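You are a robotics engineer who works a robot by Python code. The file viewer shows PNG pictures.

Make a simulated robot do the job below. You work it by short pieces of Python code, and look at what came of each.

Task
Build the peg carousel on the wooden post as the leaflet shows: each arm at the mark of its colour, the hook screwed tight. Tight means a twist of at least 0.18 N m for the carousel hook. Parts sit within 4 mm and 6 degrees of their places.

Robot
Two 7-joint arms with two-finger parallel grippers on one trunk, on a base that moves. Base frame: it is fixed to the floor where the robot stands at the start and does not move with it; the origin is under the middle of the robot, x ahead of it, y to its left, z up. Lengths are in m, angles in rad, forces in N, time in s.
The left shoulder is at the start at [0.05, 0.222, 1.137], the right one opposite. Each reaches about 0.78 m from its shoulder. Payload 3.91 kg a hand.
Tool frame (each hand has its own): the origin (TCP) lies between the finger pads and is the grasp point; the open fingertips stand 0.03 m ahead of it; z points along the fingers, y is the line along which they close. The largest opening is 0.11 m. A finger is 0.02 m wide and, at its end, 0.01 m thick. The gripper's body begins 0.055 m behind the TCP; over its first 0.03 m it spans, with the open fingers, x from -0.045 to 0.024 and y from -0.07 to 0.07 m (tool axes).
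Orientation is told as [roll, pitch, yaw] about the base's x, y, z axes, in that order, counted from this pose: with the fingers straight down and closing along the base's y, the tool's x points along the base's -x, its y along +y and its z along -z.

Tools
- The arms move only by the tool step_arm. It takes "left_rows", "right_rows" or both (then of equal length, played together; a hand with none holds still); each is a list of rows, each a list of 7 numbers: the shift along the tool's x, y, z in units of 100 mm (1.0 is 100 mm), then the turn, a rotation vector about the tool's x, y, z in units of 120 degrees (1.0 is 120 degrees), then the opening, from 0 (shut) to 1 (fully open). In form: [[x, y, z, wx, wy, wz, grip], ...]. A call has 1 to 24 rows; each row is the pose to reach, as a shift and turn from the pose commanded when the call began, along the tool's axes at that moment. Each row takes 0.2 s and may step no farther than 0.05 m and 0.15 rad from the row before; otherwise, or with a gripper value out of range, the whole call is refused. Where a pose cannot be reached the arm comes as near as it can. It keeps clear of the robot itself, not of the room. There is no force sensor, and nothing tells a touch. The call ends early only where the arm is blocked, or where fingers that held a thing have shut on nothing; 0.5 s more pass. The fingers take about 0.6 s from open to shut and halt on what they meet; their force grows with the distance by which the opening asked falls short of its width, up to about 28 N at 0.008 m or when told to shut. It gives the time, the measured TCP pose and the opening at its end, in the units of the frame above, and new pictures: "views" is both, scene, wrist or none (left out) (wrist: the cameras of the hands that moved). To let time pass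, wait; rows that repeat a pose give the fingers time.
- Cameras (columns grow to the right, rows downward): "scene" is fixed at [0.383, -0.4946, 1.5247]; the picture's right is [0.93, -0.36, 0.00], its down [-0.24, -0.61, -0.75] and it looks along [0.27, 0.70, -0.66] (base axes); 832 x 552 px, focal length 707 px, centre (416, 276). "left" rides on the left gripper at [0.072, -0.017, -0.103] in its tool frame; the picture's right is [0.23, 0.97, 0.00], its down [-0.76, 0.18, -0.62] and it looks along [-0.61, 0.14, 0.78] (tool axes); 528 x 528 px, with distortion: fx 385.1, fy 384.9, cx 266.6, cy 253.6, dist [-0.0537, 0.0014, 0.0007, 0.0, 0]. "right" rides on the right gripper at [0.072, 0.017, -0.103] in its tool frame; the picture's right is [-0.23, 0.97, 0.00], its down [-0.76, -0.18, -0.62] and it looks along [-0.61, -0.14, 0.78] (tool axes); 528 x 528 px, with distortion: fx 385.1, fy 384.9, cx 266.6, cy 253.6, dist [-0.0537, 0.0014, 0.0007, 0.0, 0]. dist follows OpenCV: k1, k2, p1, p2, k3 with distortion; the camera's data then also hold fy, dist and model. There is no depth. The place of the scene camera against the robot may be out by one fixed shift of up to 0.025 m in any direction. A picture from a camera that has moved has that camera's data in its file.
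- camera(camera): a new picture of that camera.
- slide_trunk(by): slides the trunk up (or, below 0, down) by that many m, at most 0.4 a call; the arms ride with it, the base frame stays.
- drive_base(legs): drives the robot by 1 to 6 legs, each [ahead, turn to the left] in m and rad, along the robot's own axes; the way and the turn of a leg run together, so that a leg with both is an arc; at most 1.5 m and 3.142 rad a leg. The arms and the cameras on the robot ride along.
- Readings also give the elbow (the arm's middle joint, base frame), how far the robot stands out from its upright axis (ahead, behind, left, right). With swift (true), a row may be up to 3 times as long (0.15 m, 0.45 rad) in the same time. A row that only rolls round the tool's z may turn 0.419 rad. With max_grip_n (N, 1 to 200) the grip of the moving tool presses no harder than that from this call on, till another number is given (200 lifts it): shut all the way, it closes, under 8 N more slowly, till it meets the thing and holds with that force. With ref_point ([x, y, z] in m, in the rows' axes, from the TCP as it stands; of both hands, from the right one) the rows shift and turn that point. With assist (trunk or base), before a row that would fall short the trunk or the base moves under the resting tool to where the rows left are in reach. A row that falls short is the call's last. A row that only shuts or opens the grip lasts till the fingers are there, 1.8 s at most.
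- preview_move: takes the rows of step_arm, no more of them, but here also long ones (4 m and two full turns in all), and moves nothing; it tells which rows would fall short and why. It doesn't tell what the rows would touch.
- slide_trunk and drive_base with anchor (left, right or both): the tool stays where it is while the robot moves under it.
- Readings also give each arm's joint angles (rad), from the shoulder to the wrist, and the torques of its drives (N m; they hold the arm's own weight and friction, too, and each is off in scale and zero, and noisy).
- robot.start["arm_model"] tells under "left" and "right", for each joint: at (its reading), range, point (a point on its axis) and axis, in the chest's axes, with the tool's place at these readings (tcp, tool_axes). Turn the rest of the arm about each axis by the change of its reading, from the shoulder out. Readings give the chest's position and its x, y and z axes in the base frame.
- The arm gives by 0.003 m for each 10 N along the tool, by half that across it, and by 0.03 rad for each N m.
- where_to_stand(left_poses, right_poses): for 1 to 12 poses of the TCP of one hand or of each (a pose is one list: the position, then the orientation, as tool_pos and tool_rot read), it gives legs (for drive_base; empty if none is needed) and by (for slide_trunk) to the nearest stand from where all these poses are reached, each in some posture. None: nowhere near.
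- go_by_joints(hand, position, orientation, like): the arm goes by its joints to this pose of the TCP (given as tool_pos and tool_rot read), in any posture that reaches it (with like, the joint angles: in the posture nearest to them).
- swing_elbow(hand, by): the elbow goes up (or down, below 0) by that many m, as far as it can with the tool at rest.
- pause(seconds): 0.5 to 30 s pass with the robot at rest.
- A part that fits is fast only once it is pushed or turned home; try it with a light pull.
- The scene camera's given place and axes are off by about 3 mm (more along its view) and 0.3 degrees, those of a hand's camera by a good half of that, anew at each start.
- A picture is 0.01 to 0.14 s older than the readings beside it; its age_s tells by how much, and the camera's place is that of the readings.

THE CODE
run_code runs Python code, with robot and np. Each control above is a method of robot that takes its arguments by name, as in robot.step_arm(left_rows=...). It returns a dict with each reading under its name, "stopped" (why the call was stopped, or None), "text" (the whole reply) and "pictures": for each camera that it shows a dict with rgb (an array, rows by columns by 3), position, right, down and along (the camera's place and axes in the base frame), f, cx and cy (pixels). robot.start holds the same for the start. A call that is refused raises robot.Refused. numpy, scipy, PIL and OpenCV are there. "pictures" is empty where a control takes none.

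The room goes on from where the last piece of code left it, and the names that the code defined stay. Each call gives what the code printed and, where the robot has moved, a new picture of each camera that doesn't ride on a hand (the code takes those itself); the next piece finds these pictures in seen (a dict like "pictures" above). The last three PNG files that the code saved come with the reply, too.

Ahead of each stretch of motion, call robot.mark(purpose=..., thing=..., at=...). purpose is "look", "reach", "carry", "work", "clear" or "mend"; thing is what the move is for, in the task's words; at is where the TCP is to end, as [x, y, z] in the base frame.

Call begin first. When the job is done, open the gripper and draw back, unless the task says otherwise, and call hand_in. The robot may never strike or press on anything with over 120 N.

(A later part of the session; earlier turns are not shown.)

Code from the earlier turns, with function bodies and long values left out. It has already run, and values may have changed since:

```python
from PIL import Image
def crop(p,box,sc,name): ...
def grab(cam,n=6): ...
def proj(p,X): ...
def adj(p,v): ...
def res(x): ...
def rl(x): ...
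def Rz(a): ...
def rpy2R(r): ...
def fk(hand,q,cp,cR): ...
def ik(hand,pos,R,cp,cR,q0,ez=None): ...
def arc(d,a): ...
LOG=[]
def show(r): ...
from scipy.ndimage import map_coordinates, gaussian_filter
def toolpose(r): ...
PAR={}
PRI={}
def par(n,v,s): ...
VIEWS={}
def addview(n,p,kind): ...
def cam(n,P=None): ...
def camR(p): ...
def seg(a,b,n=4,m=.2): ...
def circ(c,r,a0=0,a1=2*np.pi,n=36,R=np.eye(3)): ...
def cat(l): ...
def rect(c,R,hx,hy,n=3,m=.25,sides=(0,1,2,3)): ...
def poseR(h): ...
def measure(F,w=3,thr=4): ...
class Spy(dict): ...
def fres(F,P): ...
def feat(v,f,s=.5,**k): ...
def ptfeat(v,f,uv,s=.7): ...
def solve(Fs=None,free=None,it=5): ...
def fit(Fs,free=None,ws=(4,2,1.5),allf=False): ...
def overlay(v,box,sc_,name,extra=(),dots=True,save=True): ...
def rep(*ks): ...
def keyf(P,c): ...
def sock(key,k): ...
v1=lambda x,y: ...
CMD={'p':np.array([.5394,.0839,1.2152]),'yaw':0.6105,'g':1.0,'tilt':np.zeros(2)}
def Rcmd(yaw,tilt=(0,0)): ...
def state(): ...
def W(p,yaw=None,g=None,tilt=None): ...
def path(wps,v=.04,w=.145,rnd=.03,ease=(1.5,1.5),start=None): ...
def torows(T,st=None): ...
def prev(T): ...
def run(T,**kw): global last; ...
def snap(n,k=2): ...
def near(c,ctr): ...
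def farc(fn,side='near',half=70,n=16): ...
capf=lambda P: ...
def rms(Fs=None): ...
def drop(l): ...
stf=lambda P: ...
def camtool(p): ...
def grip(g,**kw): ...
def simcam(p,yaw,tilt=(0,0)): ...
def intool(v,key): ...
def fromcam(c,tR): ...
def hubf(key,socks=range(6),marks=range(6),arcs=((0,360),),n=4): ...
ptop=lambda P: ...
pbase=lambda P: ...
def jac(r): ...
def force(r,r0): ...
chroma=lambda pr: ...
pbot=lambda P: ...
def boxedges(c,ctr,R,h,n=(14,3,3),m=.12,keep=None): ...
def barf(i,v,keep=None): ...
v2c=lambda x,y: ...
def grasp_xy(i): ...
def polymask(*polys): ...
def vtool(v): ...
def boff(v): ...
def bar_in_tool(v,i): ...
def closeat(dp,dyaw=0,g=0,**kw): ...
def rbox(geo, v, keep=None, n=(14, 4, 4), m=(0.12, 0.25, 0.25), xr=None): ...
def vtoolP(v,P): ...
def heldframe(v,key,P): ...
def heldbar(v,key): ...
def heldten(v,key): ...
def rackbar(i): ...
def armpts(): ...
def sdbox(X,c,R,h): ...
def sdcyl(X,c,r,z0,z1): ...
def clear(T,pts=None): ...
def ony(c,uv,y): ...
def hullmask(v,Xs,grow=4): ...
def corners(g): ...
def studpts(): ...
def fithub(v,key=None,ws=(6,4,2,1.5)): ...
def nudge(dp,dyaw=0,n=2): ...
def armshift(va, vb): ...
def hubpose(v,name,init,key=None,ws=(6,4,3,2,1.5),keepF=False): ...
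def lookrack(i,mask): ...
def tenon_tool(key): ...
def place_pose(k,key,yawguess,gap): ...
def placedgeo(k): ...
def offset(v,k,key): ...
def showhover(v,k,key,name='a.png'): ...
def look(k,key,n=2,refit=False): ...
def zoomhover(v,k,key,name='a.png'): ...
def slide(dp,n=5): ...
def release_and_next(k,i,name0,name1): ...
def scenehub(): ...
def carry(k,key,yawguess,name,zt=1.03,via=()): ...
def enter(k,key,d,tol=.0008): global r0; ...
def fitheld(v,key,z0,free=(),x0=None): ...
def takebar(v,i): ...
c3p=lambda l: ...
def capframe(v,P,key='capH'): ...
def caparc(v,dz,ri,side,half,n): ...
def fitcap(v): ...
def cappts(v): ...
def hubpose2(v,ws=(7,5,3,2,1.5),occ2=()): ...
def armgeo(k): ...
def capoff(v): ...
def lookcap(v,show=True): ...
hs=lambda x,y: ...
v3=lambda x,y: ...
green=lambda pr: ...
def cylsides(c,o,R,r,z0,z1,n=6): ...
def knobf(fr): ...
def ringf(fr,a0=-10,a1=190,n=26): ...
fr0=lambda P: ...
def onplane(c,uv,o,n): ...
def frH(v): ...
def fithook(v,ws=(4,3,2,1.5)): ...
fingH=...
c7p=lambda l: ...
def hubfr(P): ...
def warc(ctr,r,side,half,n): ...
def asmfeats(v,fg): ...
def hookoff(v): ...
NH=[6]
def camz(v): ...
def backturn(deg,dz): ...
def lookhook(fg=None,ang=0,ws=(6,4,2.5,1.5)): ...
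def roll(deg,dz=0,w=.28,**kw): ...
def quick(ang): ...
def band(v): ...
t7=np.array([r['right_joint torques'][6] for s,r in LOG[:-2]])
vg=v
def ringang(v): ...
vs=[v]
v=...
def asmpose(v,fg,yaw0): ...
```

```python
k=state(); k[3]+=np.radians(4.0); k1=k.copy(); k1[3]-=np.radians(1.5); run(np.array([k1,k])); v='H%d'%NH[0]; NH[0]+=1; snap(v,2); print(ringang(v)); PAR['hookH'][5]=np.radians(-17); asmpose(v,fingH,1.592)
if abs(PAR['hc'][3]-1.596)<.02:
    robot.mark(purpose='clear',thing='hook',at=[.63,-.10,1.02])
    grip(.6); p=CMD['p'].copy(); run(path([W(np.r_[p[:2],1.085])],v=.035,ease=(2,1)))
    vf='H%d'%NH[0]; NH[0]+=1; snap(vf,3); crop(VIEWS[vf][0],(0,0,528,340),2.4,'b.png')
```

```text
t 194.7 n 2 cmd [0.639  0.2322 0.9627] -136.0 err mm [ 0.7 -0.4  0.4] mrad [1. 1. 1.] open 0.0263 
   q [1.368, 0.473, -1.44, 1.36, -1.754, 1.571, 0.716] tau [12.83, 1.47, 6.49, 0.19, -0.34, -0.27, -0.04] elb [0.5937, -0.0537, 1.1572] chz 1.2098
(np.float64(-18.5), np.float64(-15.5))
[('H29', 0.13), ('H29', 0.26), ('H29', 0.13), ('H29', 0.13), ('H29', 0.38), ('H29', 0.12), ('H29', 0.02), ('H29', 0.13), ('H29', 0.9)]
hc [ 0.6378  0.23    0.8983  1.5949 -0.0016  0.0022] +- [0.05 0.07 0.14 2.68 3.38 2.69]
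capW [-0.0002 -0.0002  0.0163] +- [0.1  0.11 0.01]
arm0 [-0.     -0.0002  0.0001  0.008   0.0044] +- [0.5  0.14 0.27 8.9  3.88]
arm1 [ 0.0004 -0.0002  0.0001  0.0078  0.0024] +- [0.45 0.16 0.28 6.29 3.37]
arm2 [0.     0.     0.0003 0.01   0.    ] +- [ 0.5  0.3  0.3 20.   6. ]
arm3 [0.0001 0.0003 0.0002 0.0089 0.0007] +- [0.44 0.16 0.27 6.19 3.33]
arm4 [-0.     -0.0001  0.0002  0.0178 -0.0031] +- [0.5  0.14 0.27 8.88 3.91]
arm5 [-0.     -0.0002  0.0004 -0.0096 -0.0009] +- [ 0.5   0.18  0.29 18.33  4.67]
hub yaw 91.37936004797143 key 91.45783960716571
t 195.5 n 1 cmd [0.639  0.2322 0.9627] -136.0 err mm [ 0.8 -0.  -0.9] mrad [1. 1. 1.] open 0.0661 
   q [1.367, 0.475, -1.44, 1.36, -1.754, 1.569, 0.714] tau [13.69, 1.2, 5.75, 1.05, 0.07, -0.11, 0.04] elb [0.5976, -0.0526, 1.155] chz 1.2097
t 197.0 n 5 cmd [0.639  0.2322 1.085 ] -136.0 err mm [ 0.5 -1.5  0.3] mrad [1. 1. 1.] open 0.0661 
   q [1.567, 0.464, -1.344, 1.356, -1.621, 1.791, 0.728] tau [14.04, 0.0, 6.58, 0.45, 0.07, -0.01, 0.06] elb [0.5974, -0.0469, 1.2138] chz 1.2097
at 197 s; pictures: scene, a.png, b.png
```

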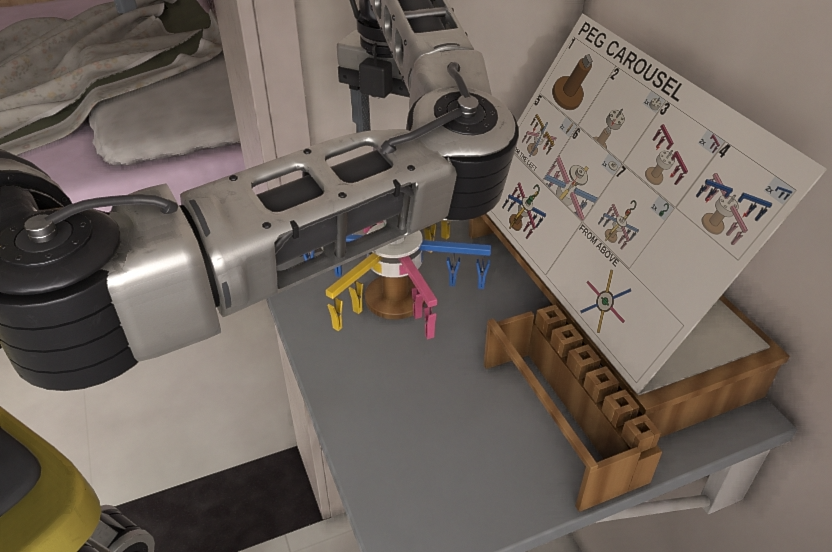

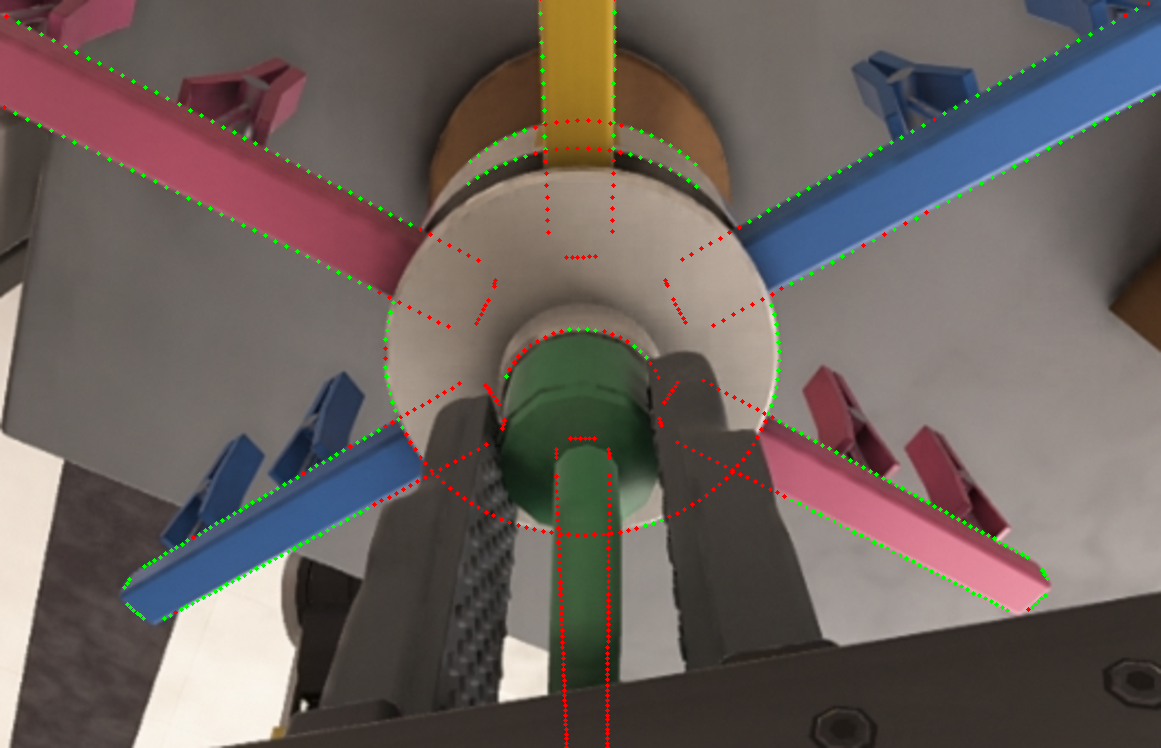

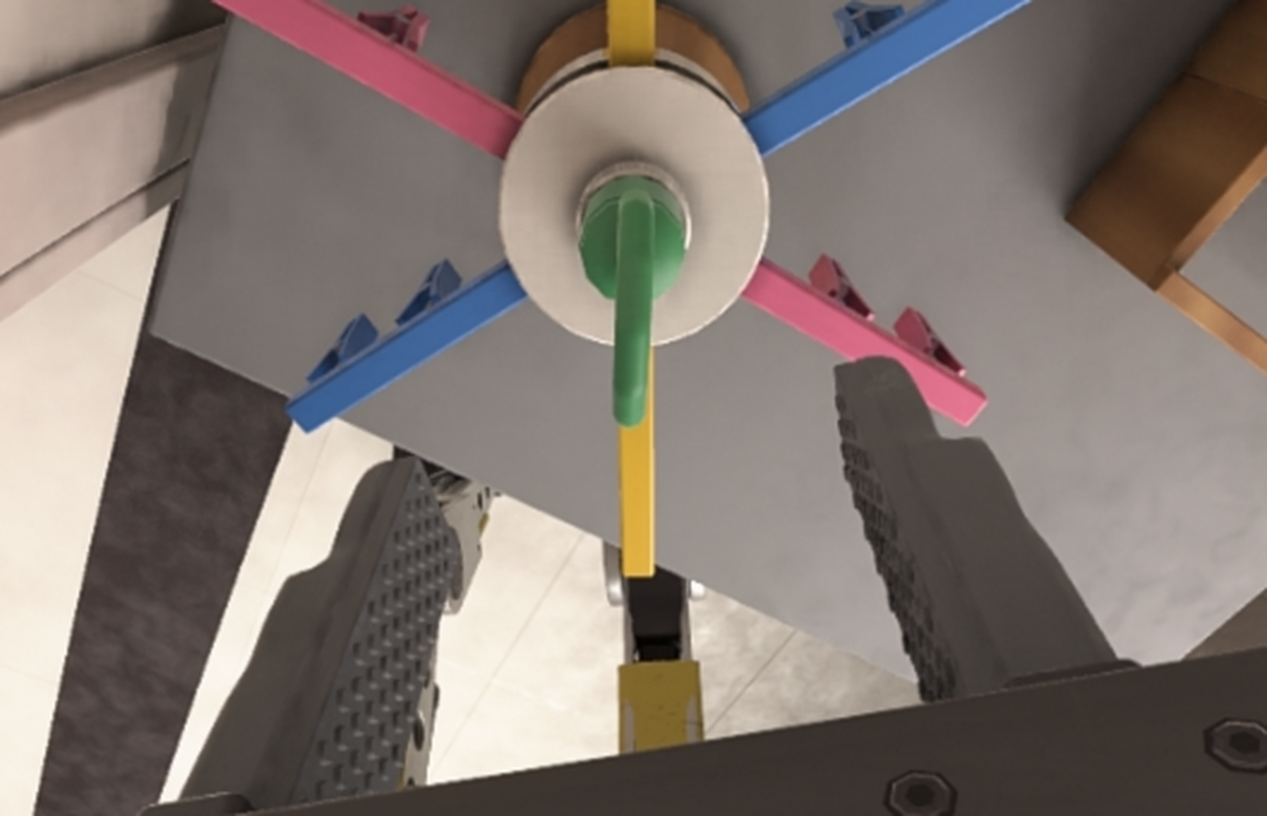

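```python
T=path([W([.639,.12,1.085]),W([.64,-.11,1.0],None,1.)],v=.045,rnd=.06); pv=prev(T); print(pv); assert 'every' in pv
run(T); SF=grab('scene',4); addview('SF',SF,'S')
PAR['hc'][:]=np.r_[PAR['post'][:2],.8988,PAR['post'][3],0,0]
overlay('SF',(285,150,515,350),5,'a.png',extra=[corners(placedgeo(k))[[1,3,7,5]] for k in range(6)]+[circ(*pbot(PAR))[0]])
```

```text
every row is in reach
t 199.3 n 10 cmd [ 0.64 -0.11  1.  ] -136.0 err mm [-2.  -1.6  1.5] mrad [-1. -1.  1.] open 0.1079 
   q [1.264, 1.625, -1.347, 2.072, -1.597, 1.492, 0.291] tau [4.12, 2.91, 6.54, -0.06, 0.02, 0.06, 0.16] elb [0.4827, -0.3521, 1.2134] chz 1.2105
at 199 s; pictures: scene, a.png
```

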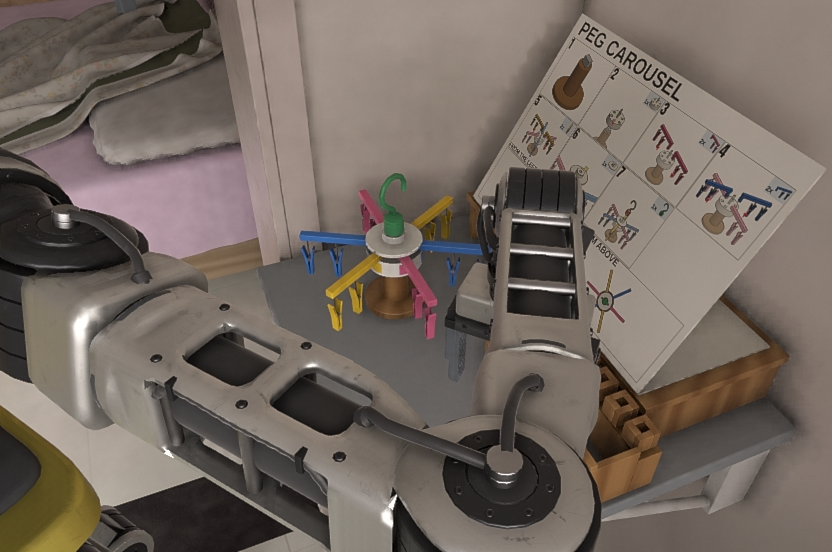

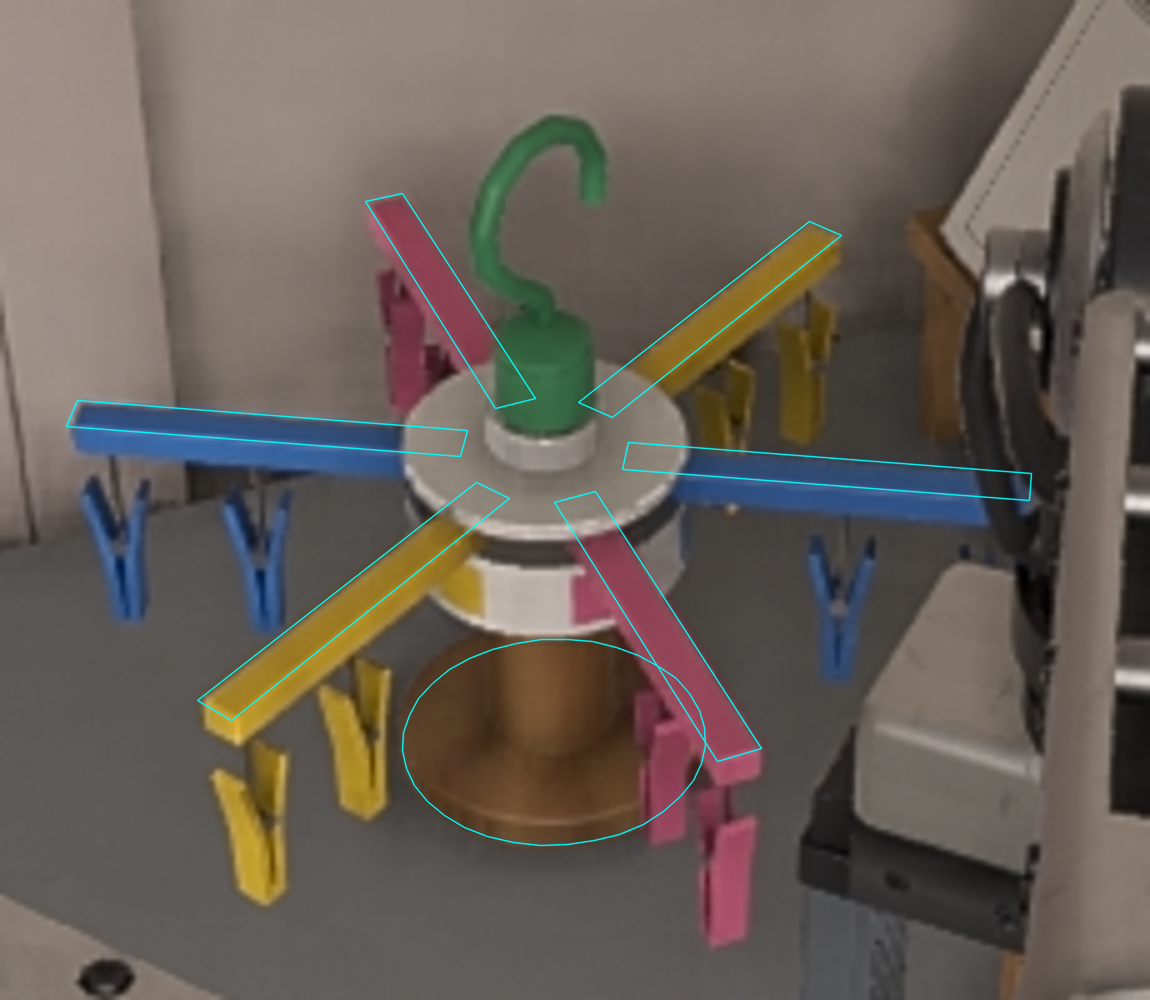

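Request:
hand_in()

```text
Handed in.
```

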